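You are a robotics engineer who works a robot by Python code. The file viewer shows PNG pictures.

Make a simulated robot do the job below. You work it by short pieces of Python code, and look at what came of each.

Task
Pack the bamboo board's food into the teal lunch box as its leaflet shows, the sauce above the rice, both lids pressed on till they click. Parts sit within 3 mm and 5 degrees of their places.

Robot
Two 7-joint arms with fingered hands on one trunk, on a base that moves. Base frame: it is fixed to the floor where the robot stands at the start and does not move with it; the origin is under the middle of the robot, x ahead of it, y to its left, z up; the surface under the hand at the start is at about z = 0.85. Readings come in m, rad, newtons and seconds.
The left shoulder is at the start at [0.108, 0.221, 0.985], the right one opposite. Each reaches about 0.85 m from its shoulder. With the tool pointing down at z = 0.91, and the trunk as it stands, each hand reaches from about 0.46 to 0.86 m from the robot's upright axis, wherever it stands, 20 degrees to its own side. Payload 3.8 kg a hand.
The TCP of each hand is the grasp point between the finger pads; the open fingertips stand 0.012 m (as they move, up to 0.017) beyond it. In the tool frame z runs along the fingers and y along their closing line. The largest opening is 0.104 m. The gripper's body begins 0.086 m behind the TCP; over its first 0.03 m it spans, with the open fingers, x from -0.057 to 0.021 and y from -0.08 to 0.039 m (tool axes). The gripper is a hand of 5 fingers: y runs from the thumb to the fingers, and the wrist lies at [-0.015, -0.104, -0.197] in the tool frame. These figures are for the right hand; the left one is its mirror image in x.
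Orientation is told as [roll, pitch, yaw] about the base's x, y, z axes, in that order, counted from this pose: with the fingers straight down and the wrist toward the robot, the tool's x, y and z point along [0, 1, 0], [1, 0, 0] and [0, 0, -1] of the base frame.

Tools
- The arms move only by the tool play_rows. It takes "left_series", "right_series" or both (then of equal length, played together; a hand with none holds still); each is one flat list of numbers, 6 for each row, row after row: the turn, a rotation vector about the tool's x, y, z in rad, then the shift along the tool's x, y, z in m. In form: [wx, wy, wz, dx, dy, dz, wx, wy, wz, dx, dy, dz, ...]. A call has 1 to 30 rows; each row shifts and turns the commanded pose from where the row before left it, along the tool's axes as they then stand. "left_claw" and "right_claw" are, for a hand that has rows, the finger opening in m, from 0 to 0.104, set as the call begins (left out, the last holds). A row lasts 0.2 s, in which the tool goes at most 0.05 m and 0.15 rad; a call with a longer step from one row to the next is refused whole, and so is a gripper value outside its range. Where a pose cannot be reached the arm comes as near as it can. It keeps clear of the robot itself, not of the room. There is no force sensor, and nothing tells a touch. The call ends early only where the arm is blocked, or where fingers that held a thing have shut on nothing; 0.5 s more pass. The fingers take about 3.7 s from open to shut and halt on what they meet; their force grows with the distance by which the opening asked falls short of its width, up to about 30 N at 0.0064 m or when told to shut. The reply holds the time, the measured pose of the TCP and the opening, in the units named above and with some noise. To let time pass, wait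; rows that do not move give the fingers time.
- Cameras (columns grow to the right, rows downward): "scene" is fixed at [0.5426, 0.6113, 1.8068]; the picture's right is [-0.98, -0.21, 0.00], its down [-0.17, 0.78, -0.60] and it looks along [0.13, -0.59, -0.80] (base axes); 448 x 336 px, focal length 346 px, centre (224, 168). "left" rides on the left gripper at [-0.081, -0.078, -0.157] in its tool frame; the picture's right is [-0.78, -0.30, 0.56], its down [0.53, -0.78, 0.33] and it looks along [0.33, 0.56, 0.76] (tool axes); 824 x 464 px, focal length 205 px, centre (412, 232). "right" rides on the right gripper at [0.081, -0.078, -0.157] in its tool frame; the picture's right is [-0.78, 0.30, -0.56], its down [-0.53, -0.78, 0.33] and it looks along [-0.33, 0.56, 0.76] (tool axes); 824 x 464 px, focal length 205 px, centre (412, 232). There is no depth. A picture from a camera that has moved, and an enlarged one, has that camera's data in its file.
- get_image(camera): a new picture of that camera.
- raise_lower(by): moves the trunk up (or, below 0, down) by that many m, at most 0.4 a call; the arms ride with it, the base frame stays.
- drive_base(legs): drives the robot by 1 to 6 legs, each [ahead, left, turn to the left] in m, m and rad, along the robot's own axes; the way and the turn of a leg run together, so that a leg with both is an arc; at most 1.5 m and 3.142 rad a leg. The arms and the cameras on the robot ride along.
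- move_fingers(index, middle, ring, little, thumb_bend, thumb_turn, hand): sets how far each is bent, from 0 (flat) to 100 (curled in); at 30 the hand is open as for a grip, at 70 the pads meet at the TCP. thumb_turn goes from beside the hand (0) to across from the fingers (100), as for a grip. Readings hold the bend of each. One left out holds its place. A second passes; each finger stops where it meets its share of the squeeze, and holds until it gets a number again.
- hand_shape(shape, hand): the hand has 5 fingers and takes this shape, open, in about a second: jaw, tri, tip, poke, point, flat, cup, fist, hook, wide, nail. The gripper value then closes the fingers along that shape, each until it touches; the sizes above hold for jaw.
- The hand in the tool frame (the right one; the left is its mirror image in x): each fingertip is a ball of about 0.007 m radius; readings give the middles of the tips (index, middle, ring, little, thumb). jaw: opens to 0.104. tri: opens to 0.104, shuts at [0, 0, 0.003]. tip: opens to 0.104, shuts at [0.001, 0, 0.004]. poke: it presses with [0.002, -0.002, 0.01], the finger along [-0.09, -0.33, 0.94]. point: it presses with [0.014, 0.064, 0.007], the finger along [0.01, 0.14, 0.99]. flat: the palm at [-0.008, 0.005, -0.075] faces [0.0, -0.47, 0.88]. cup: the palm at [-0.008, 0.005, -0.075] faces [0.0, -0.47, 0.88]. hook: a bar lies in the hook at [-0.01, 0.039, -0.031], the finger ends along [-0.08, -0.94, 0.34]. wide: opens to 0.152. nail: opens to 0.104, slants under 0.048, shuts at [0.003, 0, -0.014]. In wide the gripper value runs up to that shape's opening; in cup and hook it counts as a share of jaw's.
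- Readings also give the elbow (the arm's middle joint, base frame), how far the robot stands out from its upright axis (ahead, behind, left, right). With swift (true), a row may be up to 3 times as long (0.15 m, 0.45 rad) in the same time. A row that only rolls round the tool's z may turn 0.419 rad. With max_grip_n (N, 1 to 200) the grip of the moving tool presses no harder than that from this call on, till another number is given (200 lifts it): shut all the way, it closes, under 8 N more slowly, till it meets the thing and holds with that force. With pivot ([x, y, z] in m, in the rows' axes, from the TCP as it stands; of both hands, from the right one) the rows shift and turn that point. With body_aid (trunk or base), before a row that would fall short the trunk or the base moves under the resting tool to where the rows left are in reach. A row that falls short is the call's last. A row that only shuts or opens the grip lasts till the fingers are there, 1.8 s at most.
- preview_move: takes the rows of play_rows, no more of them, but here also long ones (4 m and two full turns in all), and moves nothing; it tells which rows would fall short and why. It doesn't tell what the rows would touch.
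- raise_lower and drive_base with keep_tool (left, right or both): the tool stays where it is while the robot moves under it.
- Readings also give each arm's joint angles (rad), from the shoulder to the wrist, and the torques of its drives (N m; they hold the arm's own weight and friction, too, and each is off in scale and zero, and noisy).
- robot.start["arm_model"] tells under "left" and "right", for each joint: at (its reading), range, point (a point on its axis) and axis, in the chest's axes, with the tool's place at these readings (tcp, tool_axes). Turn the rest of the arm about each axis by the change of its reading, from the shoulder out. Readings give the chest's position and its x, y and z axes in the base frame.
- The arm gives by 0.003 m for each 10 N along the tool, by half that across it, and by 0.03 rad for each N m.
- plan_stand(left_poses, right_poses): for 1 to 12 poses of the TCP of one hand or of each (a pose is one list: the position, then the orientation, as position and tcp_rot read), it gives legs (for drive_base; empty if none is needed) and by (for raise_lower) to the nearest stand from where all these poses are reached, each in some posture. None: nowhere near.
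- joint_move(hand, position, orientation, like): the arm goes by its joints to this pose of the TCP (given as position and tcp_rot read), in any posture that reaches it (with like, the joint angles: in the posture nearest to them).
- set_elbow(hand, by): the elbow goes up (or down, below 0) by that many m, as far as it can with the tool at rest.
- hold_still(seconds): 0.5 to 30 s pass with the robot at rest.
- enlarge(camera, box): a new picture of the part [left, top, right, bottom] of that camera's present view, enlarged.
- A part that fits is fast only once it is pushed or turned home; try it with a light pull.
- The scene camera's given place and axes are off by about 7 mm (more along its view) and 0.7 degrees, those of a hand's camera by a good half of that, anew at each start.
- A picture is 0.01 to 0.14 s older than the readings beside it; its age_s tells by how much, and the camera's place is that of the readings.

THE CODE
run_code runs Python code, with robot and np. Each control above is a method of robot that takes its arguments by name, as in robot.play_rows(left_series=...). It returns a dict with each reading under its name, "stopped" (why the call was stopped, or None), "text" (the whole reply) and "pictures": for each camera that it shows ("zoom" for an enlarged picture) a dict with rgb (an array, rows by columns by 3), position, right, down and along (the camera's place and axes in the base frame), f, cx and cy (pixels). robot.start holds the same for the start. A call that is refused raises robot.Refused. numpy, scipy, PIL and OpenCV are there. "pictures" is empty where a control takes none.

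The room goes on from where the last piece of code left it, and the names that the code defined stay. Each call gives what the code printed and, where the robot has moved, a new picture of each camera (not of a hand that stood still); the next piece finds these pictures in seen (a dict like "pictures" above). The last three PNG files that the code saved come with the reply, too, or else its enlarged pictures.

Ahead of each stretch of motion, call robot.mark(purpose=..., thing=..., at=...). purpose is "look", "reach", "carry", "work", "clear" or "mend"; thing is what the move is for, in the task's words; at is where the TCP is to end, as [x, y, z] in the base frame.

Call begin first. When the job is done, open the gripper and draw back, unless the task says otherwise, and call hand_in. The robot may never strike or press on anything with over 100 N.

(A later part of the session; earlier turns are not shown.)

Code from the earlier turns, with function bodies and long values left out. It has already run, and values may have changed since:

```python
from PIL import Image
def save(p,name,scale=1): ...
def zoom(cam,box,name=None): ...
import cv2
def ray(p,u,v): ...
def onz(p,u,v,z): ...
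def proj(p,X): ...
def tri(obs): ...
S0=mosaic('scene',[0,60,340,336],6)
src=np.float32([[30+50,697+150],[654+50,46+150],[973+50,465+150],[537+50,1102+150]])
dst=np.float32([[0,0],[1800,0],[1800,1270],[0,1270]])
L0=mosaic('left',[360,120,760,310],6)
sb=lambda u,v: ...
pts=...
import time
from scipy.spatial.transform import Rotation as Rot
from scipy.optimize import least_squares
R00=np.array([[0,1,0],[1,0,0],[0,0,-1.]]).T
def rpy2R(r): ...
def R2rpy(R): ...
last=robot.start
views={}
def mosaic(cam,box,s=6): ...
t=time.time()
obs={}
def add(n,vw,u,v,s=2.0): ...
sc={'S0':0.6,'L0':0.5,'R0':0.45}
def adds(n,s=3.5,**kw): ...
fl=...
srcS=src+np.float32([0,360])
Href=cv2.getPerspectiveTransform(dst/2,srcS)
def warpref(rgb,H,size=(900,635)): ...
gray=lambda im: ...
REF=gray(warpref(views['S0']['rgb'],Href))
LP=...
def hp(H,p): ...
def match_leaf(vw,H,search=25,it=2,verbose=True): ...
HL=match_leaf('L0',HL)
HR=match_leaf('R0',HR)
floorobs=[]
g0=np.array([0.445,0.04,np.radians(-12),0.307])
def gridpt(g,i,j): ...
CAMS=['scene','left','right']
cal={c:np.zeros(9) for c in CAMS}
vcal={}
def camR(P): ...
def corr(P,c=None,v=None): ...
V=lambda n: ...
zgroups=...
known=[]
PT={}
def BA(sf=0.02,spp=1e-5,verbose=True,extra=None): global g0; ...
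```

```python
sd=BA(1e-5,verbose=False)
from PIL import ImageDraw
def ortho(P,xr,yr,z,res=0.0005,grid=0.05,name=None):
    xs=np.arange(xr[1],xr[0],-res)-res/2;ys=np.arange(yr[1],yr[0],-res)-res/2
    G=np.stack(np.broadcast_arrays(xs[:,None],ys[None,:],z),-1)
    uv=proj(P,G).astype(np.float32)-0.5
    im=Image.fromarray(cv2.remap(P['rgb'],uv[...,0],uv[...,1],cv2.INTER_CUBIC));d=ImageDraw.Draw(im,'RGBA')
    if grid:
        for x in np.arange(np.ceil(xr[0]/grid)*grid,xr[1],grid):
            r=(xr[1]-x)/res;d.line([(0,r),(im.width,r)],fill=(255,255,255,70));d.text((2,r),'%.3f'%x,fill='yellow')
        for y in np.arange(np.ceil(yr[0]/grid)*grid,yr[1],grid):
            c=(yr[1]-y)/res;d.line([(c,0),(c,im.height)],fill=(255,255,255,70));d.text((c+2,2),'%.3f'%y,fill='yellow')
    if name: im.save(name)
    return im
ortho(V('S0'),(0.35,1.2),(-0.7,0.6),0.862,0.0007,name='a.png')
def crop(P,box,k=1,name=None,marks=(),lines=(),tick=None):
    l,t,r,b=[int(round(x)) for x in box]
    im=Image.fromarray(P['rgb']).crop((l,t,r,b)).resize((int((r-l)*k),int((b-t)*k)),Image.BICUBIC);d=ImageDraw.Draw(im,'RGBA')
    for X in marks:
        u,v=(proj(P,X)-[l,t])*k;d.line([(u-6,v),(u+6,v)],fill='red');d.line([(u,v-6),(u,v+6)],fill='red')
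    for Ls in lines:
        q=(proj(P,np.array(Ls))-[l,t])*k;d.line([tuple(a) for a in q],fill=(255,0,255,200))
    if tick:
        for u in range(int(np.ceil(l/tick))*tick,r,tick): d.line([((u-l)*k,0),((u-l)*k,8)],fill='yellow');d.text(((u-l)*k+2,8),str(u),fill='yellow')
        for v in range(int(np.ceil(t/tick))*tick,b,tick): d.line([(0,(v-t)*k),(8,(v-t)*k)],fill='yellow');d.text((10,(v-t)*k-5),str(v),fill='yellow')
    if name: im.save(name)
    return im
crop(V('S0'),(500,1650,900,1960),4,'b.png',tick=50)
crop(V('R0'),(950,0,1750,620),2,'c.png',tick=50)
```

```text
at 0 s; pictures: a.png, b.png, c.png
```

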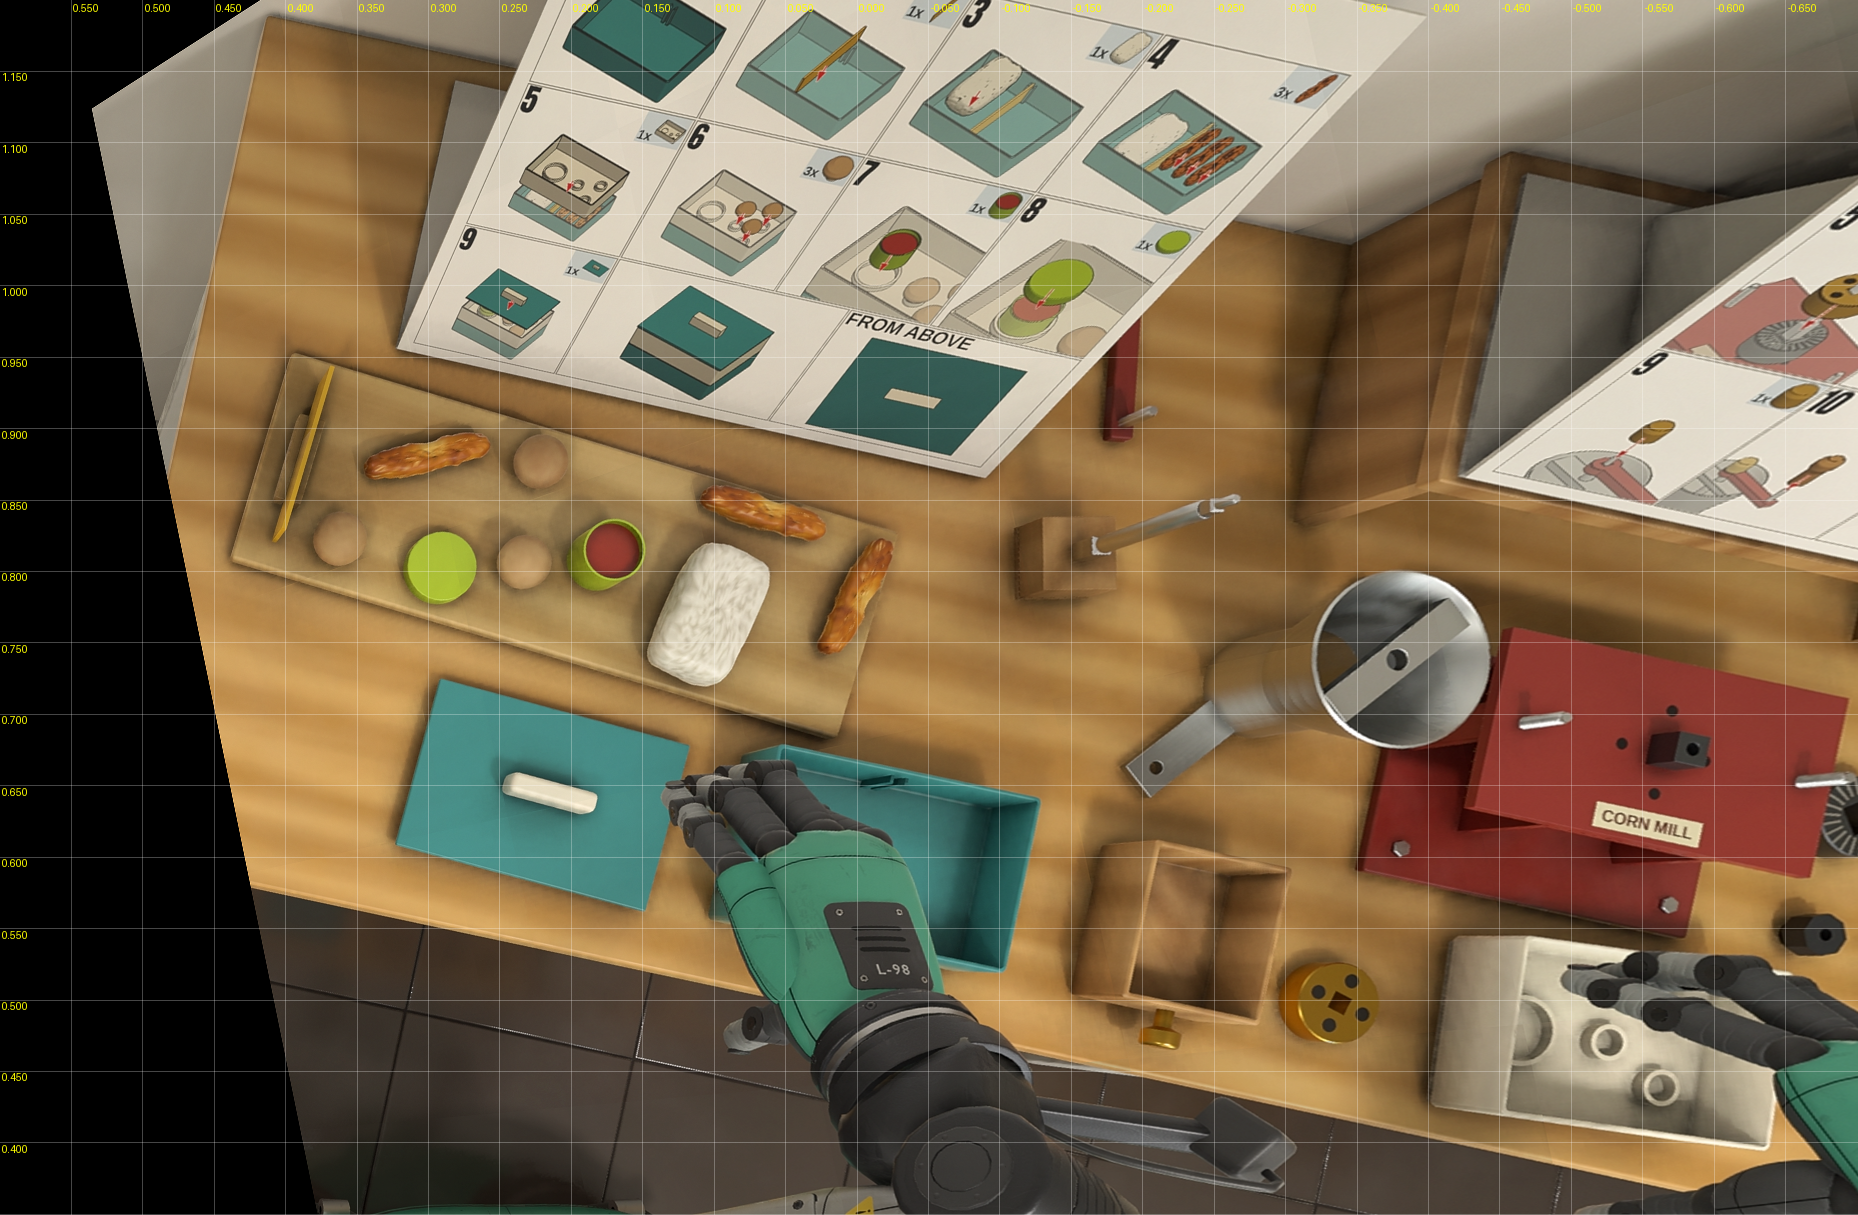

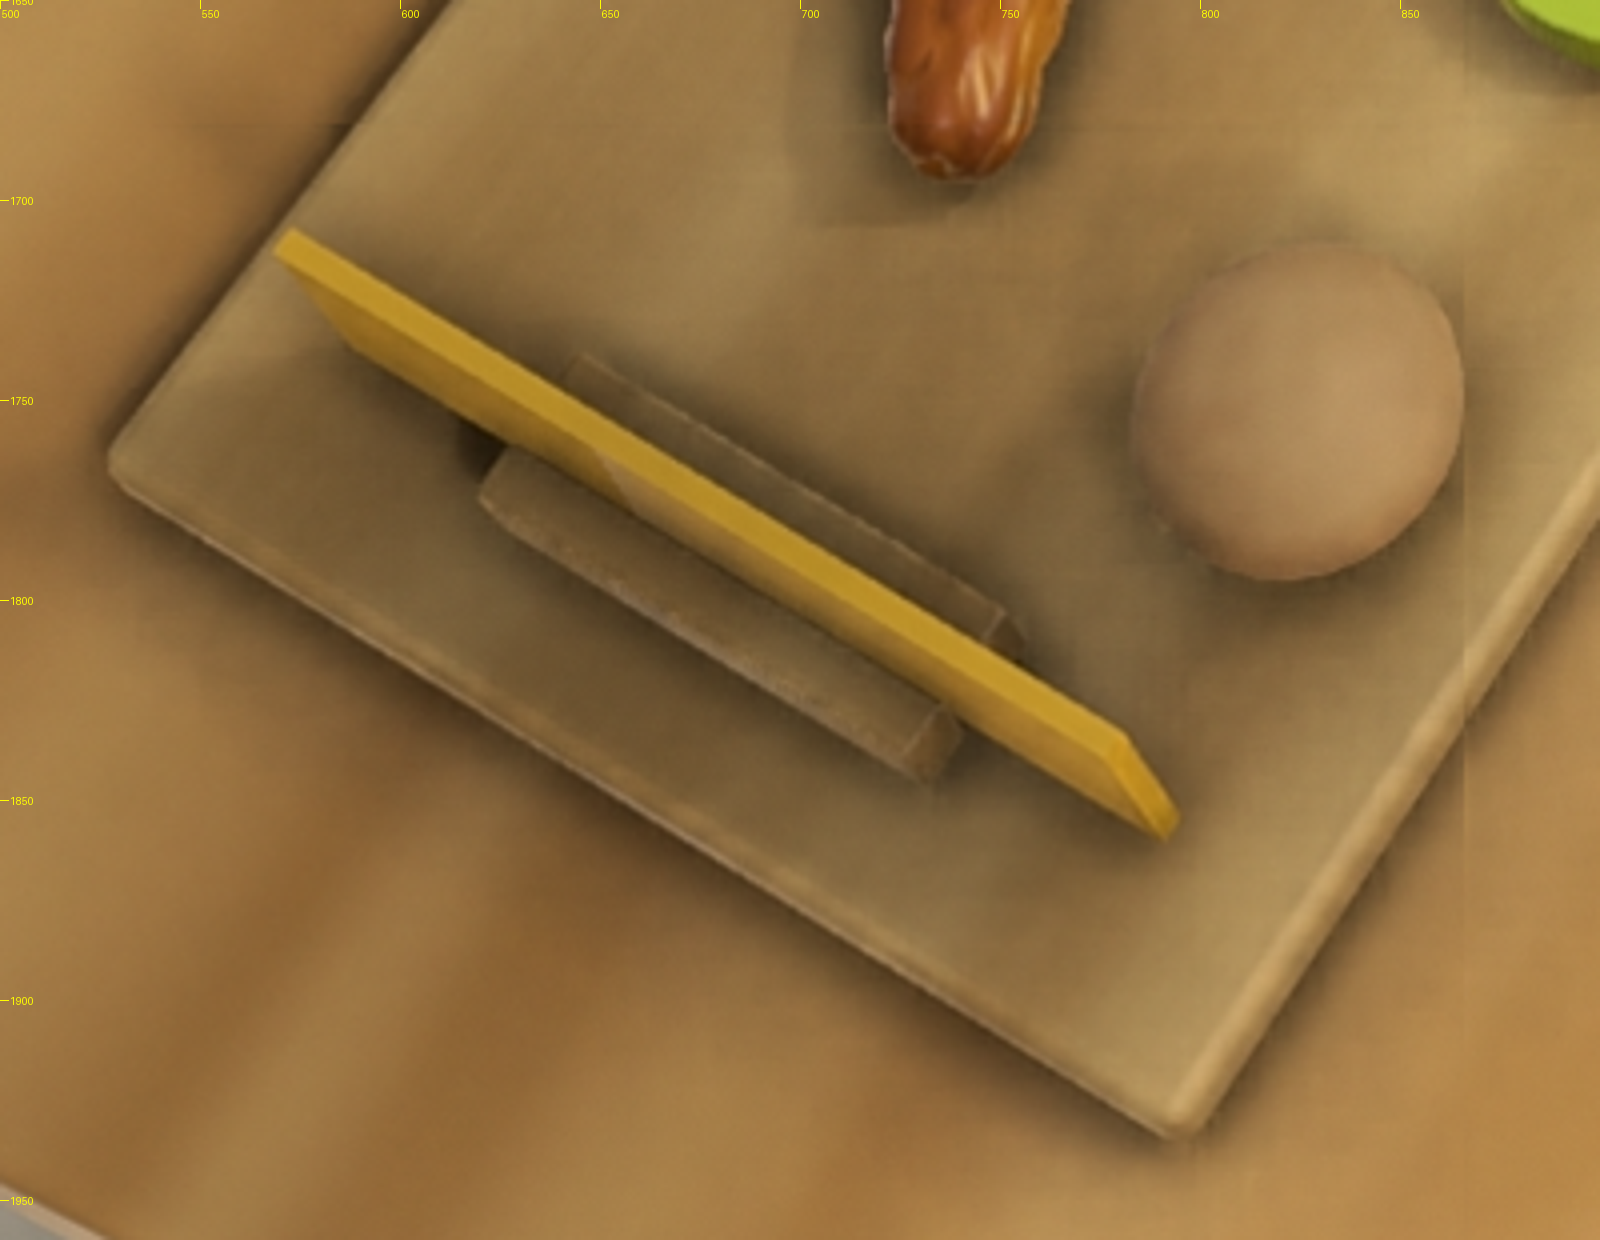

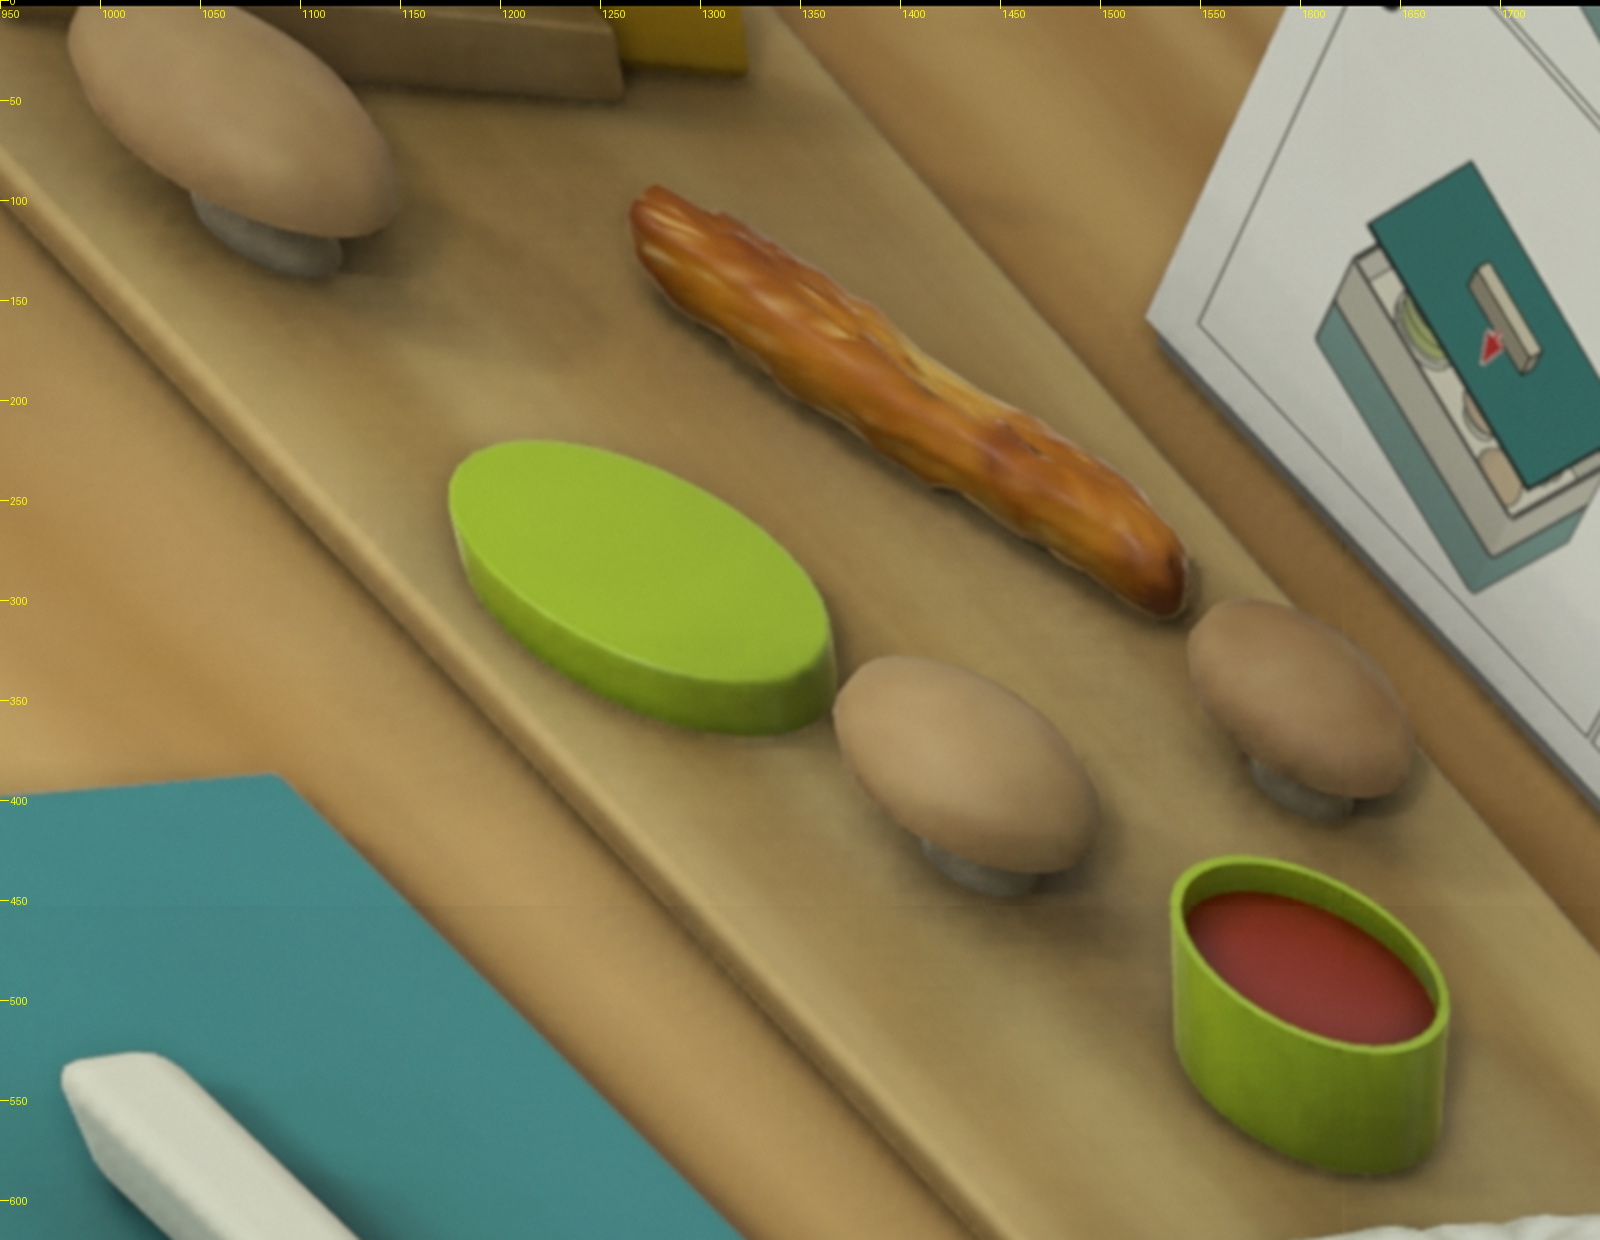

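```python
def panel(vw,H,box,k):
    l,t,r,b=box
    A=np.array([[1/k,0,l],[0,1/k,t],[0,0,1.]])
    T=np.array([[1,0,.5],[0,1,.5],[0,0,1.]]);M=np.linalg.inv(T)@H@A@T
    return cv2.warpPerspective(views[vw]['rgb'],M,(int((r-l)*k),int((b-t)*k)),flags=cv2.INTER_CUBIC|cv2.WARP_INVERSE_MAP)
Image.fromarray(panel('S0',Href,(675,100,875,250),8)).save('a.png')
Image.fromarray(panel('L0',HL,(459.25,100,659.25,250),8)).save('b.png')
Image.fromarray(panel('S0',Href,(45,285,205,435),8)).save('c.png')
```

```text
at 0 s; pictures: a.png, b.png, c.png
```

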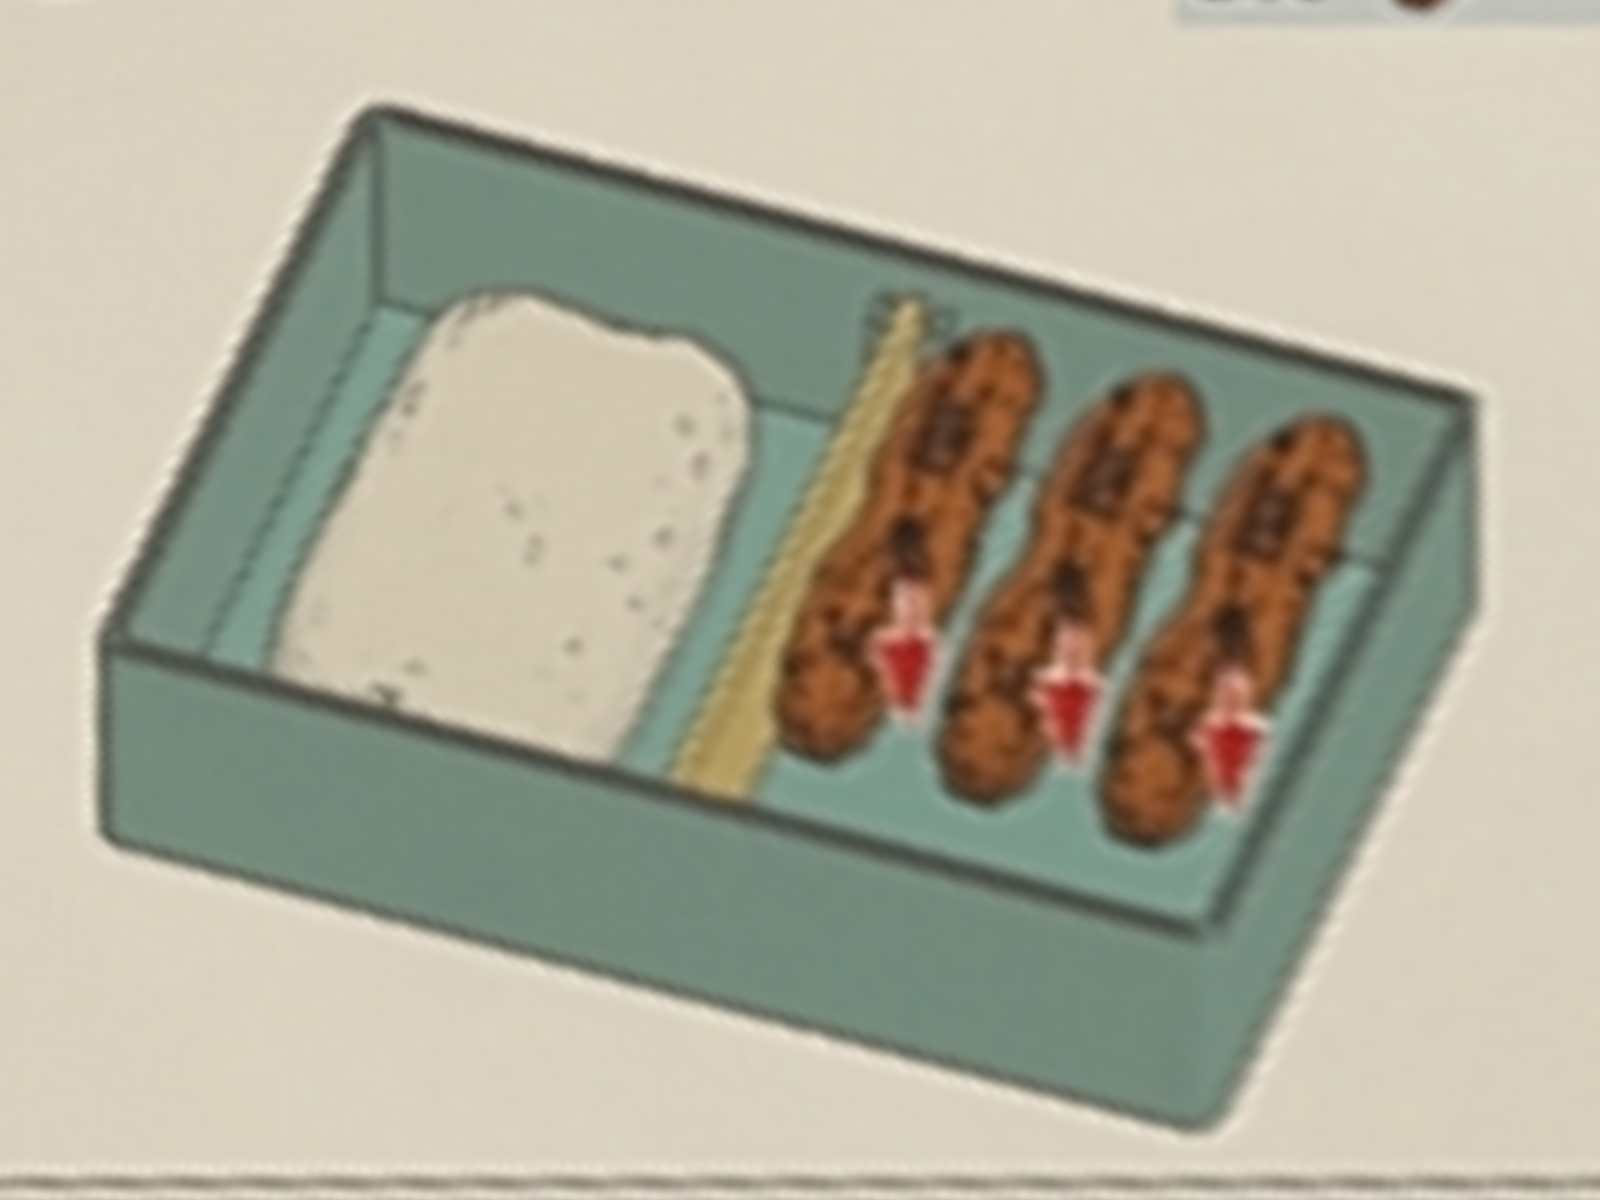

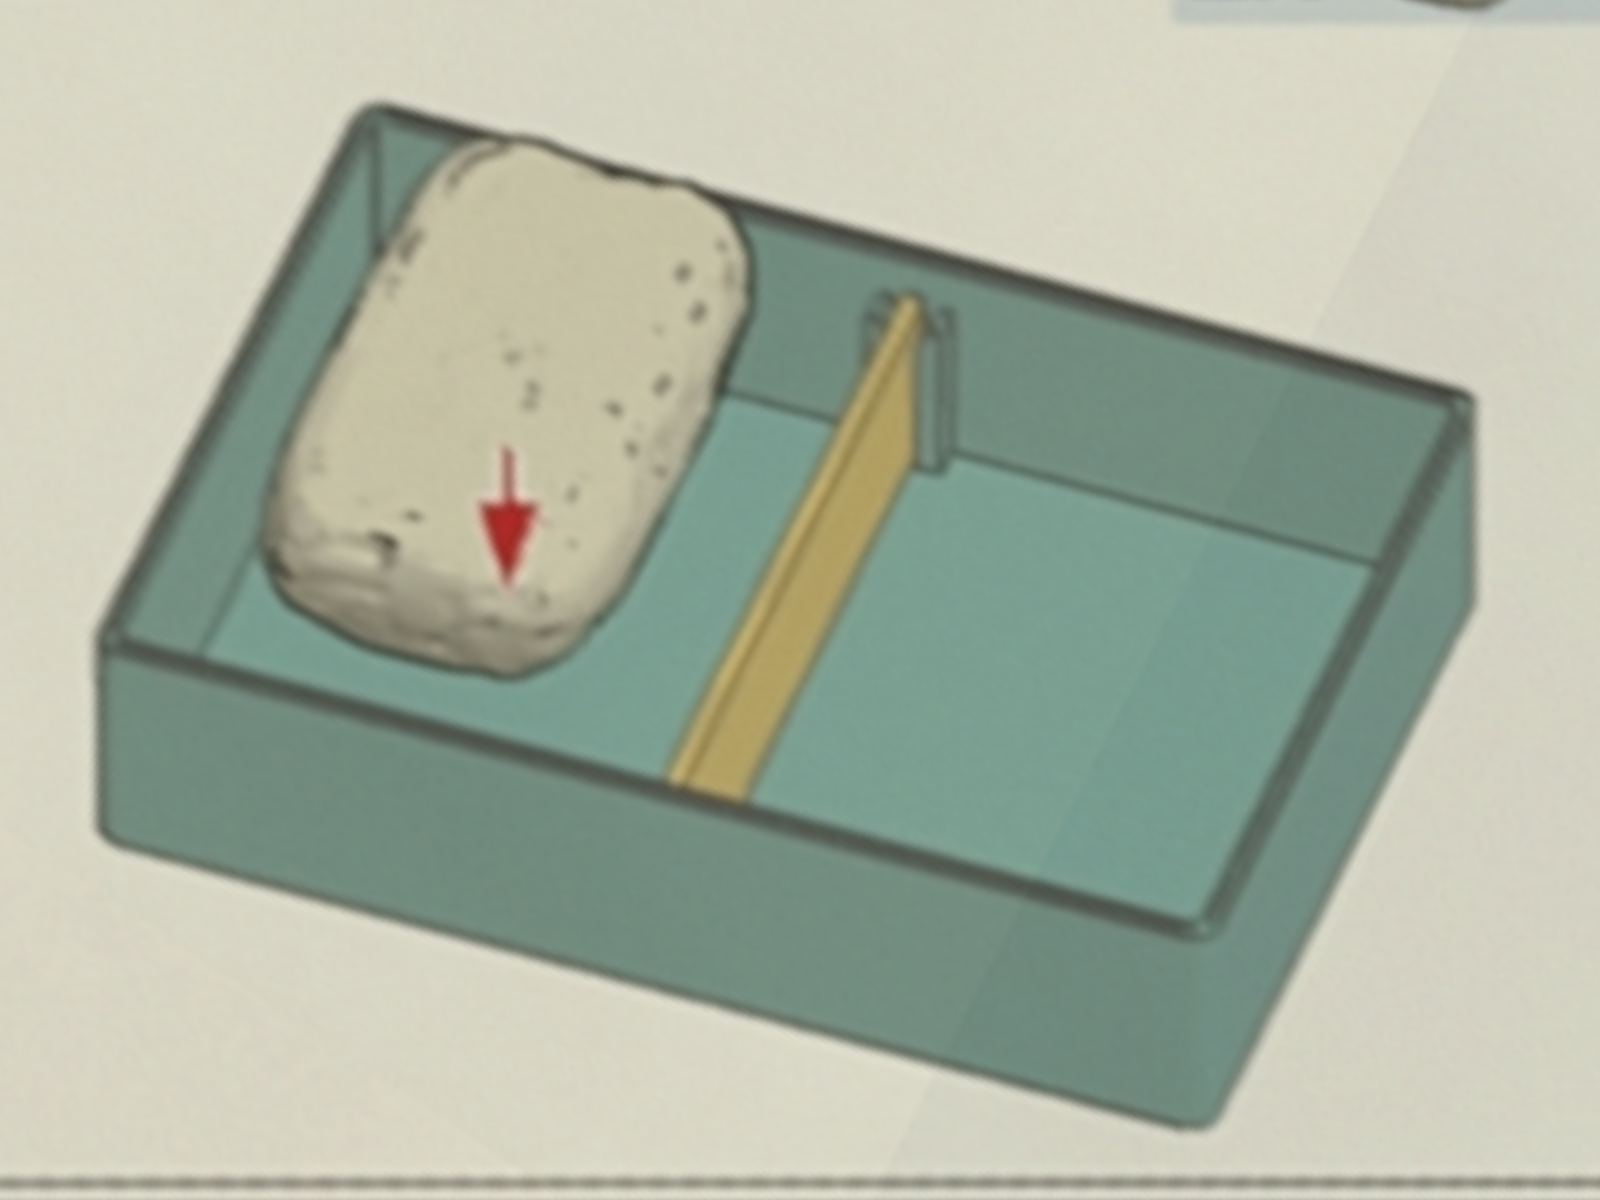

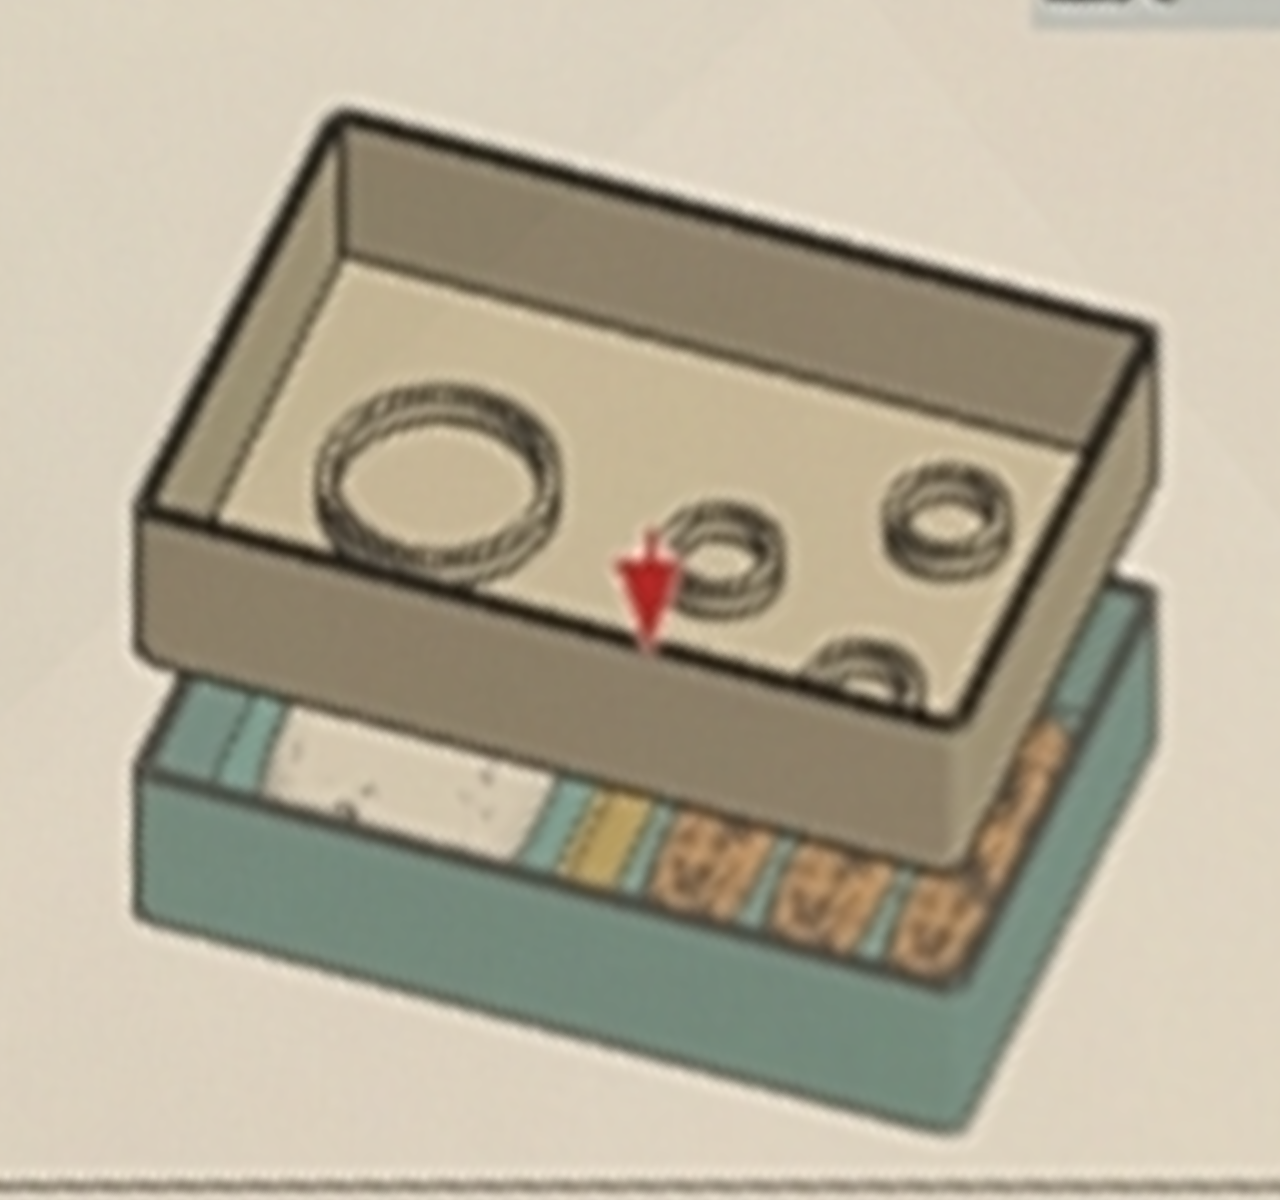

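```python
AM=robot.start['arm_model']
def rodr(a,t):
    K=np.array([[0,-a[2],a[1]],[a[2],0,-a[0]],[-a[1],a[0],0]]);return np.eye(3)+np.sin(t)*K+(1-np.cos(t))*K@K
AMn={h:{k:np.array(AM[h][k],float) for k in('at','range','point','axis','tcp','tool_axes')} for h in AM}
for h in AMn: AMn[h]['axis']/=np.linalg.norm(AMn[h]['axis'],axis=1)[:,None]
def fk(h,q,chest):
    m=AMn[h];R=chest[1].copy();t=chest[0].copy();Ps=[];As=[]
    for i in range(7):
        Ps.append(R@m['point'][i]+t);As.append(R@m['axis'][i])
        Ri=rodr(m['axis'][i],q[i]-m['at'][i]);t=t+R@(m['point'][i]-Ri@m['point'][i]);R=R@Ri
    return R@m['tcp']+t,R@m['tool_axes'].T,np.array(Ps),np.array(As)
def chest_of(s): return np.array(s['chest position']),np.array(s['chest axes']).T
C0=chest_of(robot.start)
def chest_at(x,y,th,dz=0):
    Rz=rodr([0,0,1],th);return Rz@C0[0]+[x,y,dz],Rz@C0[1]
def ik(h,p,R,chest,q0,n=80,center=0.0):
    m=AMn[h];q=np.array(q0,float);lo,hi=m['range'].T;mid=(lo+hi)/2
    for i in range(n):
        pp,RR,Ps,As=fk(h,q,chest)
        e=np.r_[p-pp,0.3*Rot.from_matrix(R@RR.T).as_rotvec()]
        if np.linalg.norm(e)<1e-4 and (center==0 or i>n-15): break
        J=np.vstack([np.cross(As,pp-Ps).T,0.3*As.T])
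        for k in range(3):
            Ji=J.T@np.linalg.inv(J@J.T+1e-4*np.eye(6));dq=Ji@e
            if center and i<n-15: u=(q-mid)/(hi-lo)*2;dq+=(np.eye(7)-Ji@J)@(-center*u**5)
            bad=((q<=lo)&(dq<0))|((q>=hi)&(dq>0))
            if not bad.any(): break
            J[:,bad]=0
        s=np.abs(dq).max()
        if s>0.3: dq*=0.3/s
        q=np.clip(q+dq,lo,hi)
    pp,RR,Ps,As=fk(h,q,chest)
    return q,np.linalg.norm(np.r_[p-pp,0.3*Rot.from_matrix(R@RR.T).as_rotvec()]),np.minimum(q-lo,hi-q).min(),Ps
D=np.radians
def Ryaw(y,tilt=0,side=0): # yaw deg; tilt about tool x; side about tool y
    return rodr([0,0,1],D(y))@R00@rodr([1,0,0],D(tilt))@rodr([0,1,0],D(side))
print(fk('left',AMn['left']['at'],C0)[:3])
tg={'div':((0.872,0.392,0.885),-106),'divU':((0.872,0.392,0.96),-106),'box':((0.597,-0.005,0.88),-102),'boxU':((0.597,-0.005,0.96),-102),'boxR':((0.585,-0.06,0.86),-102),
'rice':((0.77,0.11,0.875),-116),'sC':((0.78,0,0.865),-118),'sA':((0.88,0.3,0.865),13),'sB':((0.84,0.07,0.865),-17),'m1':((0.87,0.23,0.88),-45),'tray':((0.6,0,0.92),-45),'trayU':((0.6,0,0.99),-45),'lid':((0.645,0.217,0.865),-15),'lidB':((0.597,-0.005,0.95),-12),'lidU':((0.597,-0.005,0.99),-12)}
for st in [(0,0,0),(0.08,0,0),(0.12,0,0),(0.12,0.05,-12),(0.1,-0.05,0),(0.15,0.0,-12),(0.15,0.1,-25)]:
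    ch=chest_at(st[0],st[1],D(st[2]));out=[]
    for k,(p,y) in tg.items():
        q,e,mg,Ps=ik('left',np.array(p),Ryaw(y),ch,AMn['left']['at'],center=0.2)
        out.append('%s:%s'%(k,'X%.3f'%e if e>0.001 else '%.2f/%.2f'%(mg,Ps[3][2])))
    print(st,' '.join(out))
for u,v in [(1262,1092),(865,1190),(1445,1120),(1150,1122)]: print(onz(V('L0'),u*2,v*2,0.15),onz(V('L0'),u*2,v*2,0.3))
print(onz(V('R0'),483/.45,586/.45,0),onz(V('R0'),1018/.45,988/.45,0))
```

```text
(array([0.5542, 0.2317, 1.1394]), array([[ 0.    ,  1.0001, -0.0001],
       [ 1.    ,  0.    ,  0.    ],
       [ 0.    , -0.0001, -1.0001]]), array([[0.1087, 0.1526, 0.9847],
       [0.1087, 0.2216, 0.9847],
       [0.1701, 0.2806, 1.0051],
       [0.3221, 0.4014, 1.0754],
       [0.3768, 0.366 , 1.163 ],
       [0.4497, 0.2467, 1.3367],
       [0.4828, 0.2467, 1.2927]]))
(0, 0, 0) div:X0.227 divU:X0.235 box:0.48/0.97 boxU:0.37/1.02 boxR:0.55/0.96 rice:X0.097 sC:X0.111 sA:X0.056 sB:X0.031 m1:X0.091 tray:0.69/1.00 trayU:0.61/1.04 lid:0.72/0.97 lidB:0.53/1.06 lidU:0.49/1.08
(0.08, 0, 0) div:X0.154 divU:X0.160 box:0.56/0.96 boxU:0.46/1.01 boxR:0.63/0.95 rice:X0.024 sC:X0.045 sA:0.75/0.98 sB:0.72/0.98 m1:X0.012 tray:0.56/1.01 trayU:0.59/1.05 lid:0.45/0.97 lidB:0.48/1.08 lidU:0.44/1.10
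(0.12, 0, 0) div:X0.115 divU:X0.119 box:0.60/0.96 boxU:0.49/1.00 boxR:0.66/0.95 rice:0.17/1.00 sC:X0.011 sA:0.69/0.98 sB:0.73/0.98 m1:0.65/0.98 tray:0.42/1.01 trayU:0.54/1.05 lid:0.29/0.97 lidB:0.44/1.09 lidU:0.41/1.10
(0.12, 0.05, -12) div:X0.070 divU:X0.080 box:0.58/0.95 boxU:0.53/1.00 boxR:0.62/0.95 rice:0.28/0.99 sC:0.31/0.99 sA:0.63/0.98 sB:0.68/0.98 m1:0.68/0.97 tray:0.32/1.02 trayU:0.45/1.05 lid:0.13/0.99 lidB:0.37/1.09 lidU:0.33/1.11
(0.1, -0.05, 0) div:X0.152 divU:X0.155 box:0.55/0.96 boxU:0.44/1.00 boxR:0.62/0.95 rice:X0.004 sC:X0.021 sA:0.74/0.98 sB:0.75/0.97 m1:0.27/1.02 tray:0.43/1.00 trayU:0.55/1.04 lid:0.40/0.97 lidB:0.41/1.07 lidU:0.42/1.09
(0.15, 0.0, -12) div:X0.059 divU:X0.076 box:0.40/0.95 boxU:0.51/0.99 boxR:0.42/0.94 rice:0.29/0.98 sC:0.35/0.98 sA:0.64/0.97 sB:0.67/0.97 m1:0.67/0.97 tray:0.15/1.01 trayU:0.29/1.04 lid:0.05/1.03 lidB:0.19/1.08 lidU:0.27/1.10
(0.15, 0.1, -25) div:X0.003 divU:X0.028 box:0.35/0.95 boxU:0.47/0.99 boxR:0.41/0.95 rice:0.38/0.97 sC:0.43/0.97 sA:0.57/0.98 sB:0.60/0.98 m1:0.74/0.97 tray:0.15/1.02 trayU:0.29/1.06 lid:X0.024 lidB:0.24/1.10 lidU:0.21/1.12
[ 0.2226 -0.1887  0.15  ] [ 0.2555 -0.144   0.3   ]
[0.2217 0.173  0.15  ] [0.2548 0.1704 0.3   ]
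[ 0.1763 -0.2732  0.15  ] [ 0.2153 -0.2175  0.3   ]
[ 0.2206 -0.0978  0.15  ] [ 0.2538 -0.065   0.3   ]
[0.643 0.456 0.   ] [ 0.3845 -0.7696  0.    ]
at 0 s; pictures: none, as the robot has not moved
```

```python
def pose(h,s=None):
    s=s or last
    return np.array(s[h+'_position'],float),rpy2R(s[h+'_tcp_rot'])
p,R=pose('right')
for n,a,b in [('PIP',(894,543),(439,155)),('DIP',(866,579),(367,184)),('tIP',(1099,594),(173,893))]:
    X,e=tri([(V('S0'),a[0]+840,a[1]),(V('R0'),b[0]+365*6,b[1]+185*6)]);print(n,R.T@(X-p),e)
def sphere_outline(P,X,r):
    d=X-P['position'];d/=np.linalg.norm(d);a=np.cross(d,[0,0.3,1]);a/=np.linalg.norm(a);b=np.cross(d,a)
    t=np.linspace(0,2*np.pi,40);return X+r*(np.outer(np.cos(t),a)+np.outer(np.sin(t),b))
def tips(h,s=None):
    s=s or last;p,R=pose(h,s);return np.array(s[h+'_fingertips'])@R.T+p
def circ(c,r,n=60):
    t=np.linspace(0,2*np.pi,n);return np.array(c)+r*np.stack([np.cos(t),np.sin(t),0*t],1)
P=V('S0');crop(P,(1620,330,2020,680),4,'a.png',lines=[sphere_outline(P,X,0.007) for X in tips('right')],tick=50)
P=V('R0');crop(P,(2200,1100,3200,2220),1.2,'b.png',lines=[sphere_outline(P,X,0.007) for X in tips('right')],tick=100)
P=V('L0');crop(P,(0,1100,1000,2220),1.2,'c.png',lines=[sphere_outline(P,X,0.007) for X in tips('left')],tick=100)
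```

```text
PIP [ 0.0135  0.0433 -0.0371] [0.000345812200256378, 0.0003458122002562567]
DIP [ 0.0108  0.053  -0.012 ] [0.00017163143308460705, 0.00017163143308447605]
tIP [ 0.007  -0.055  -0.0191] [2.5356348686068235e-05, 2.5356348686109008e-05]
at 0 s; pictures: a.png, b.png, c.png
```

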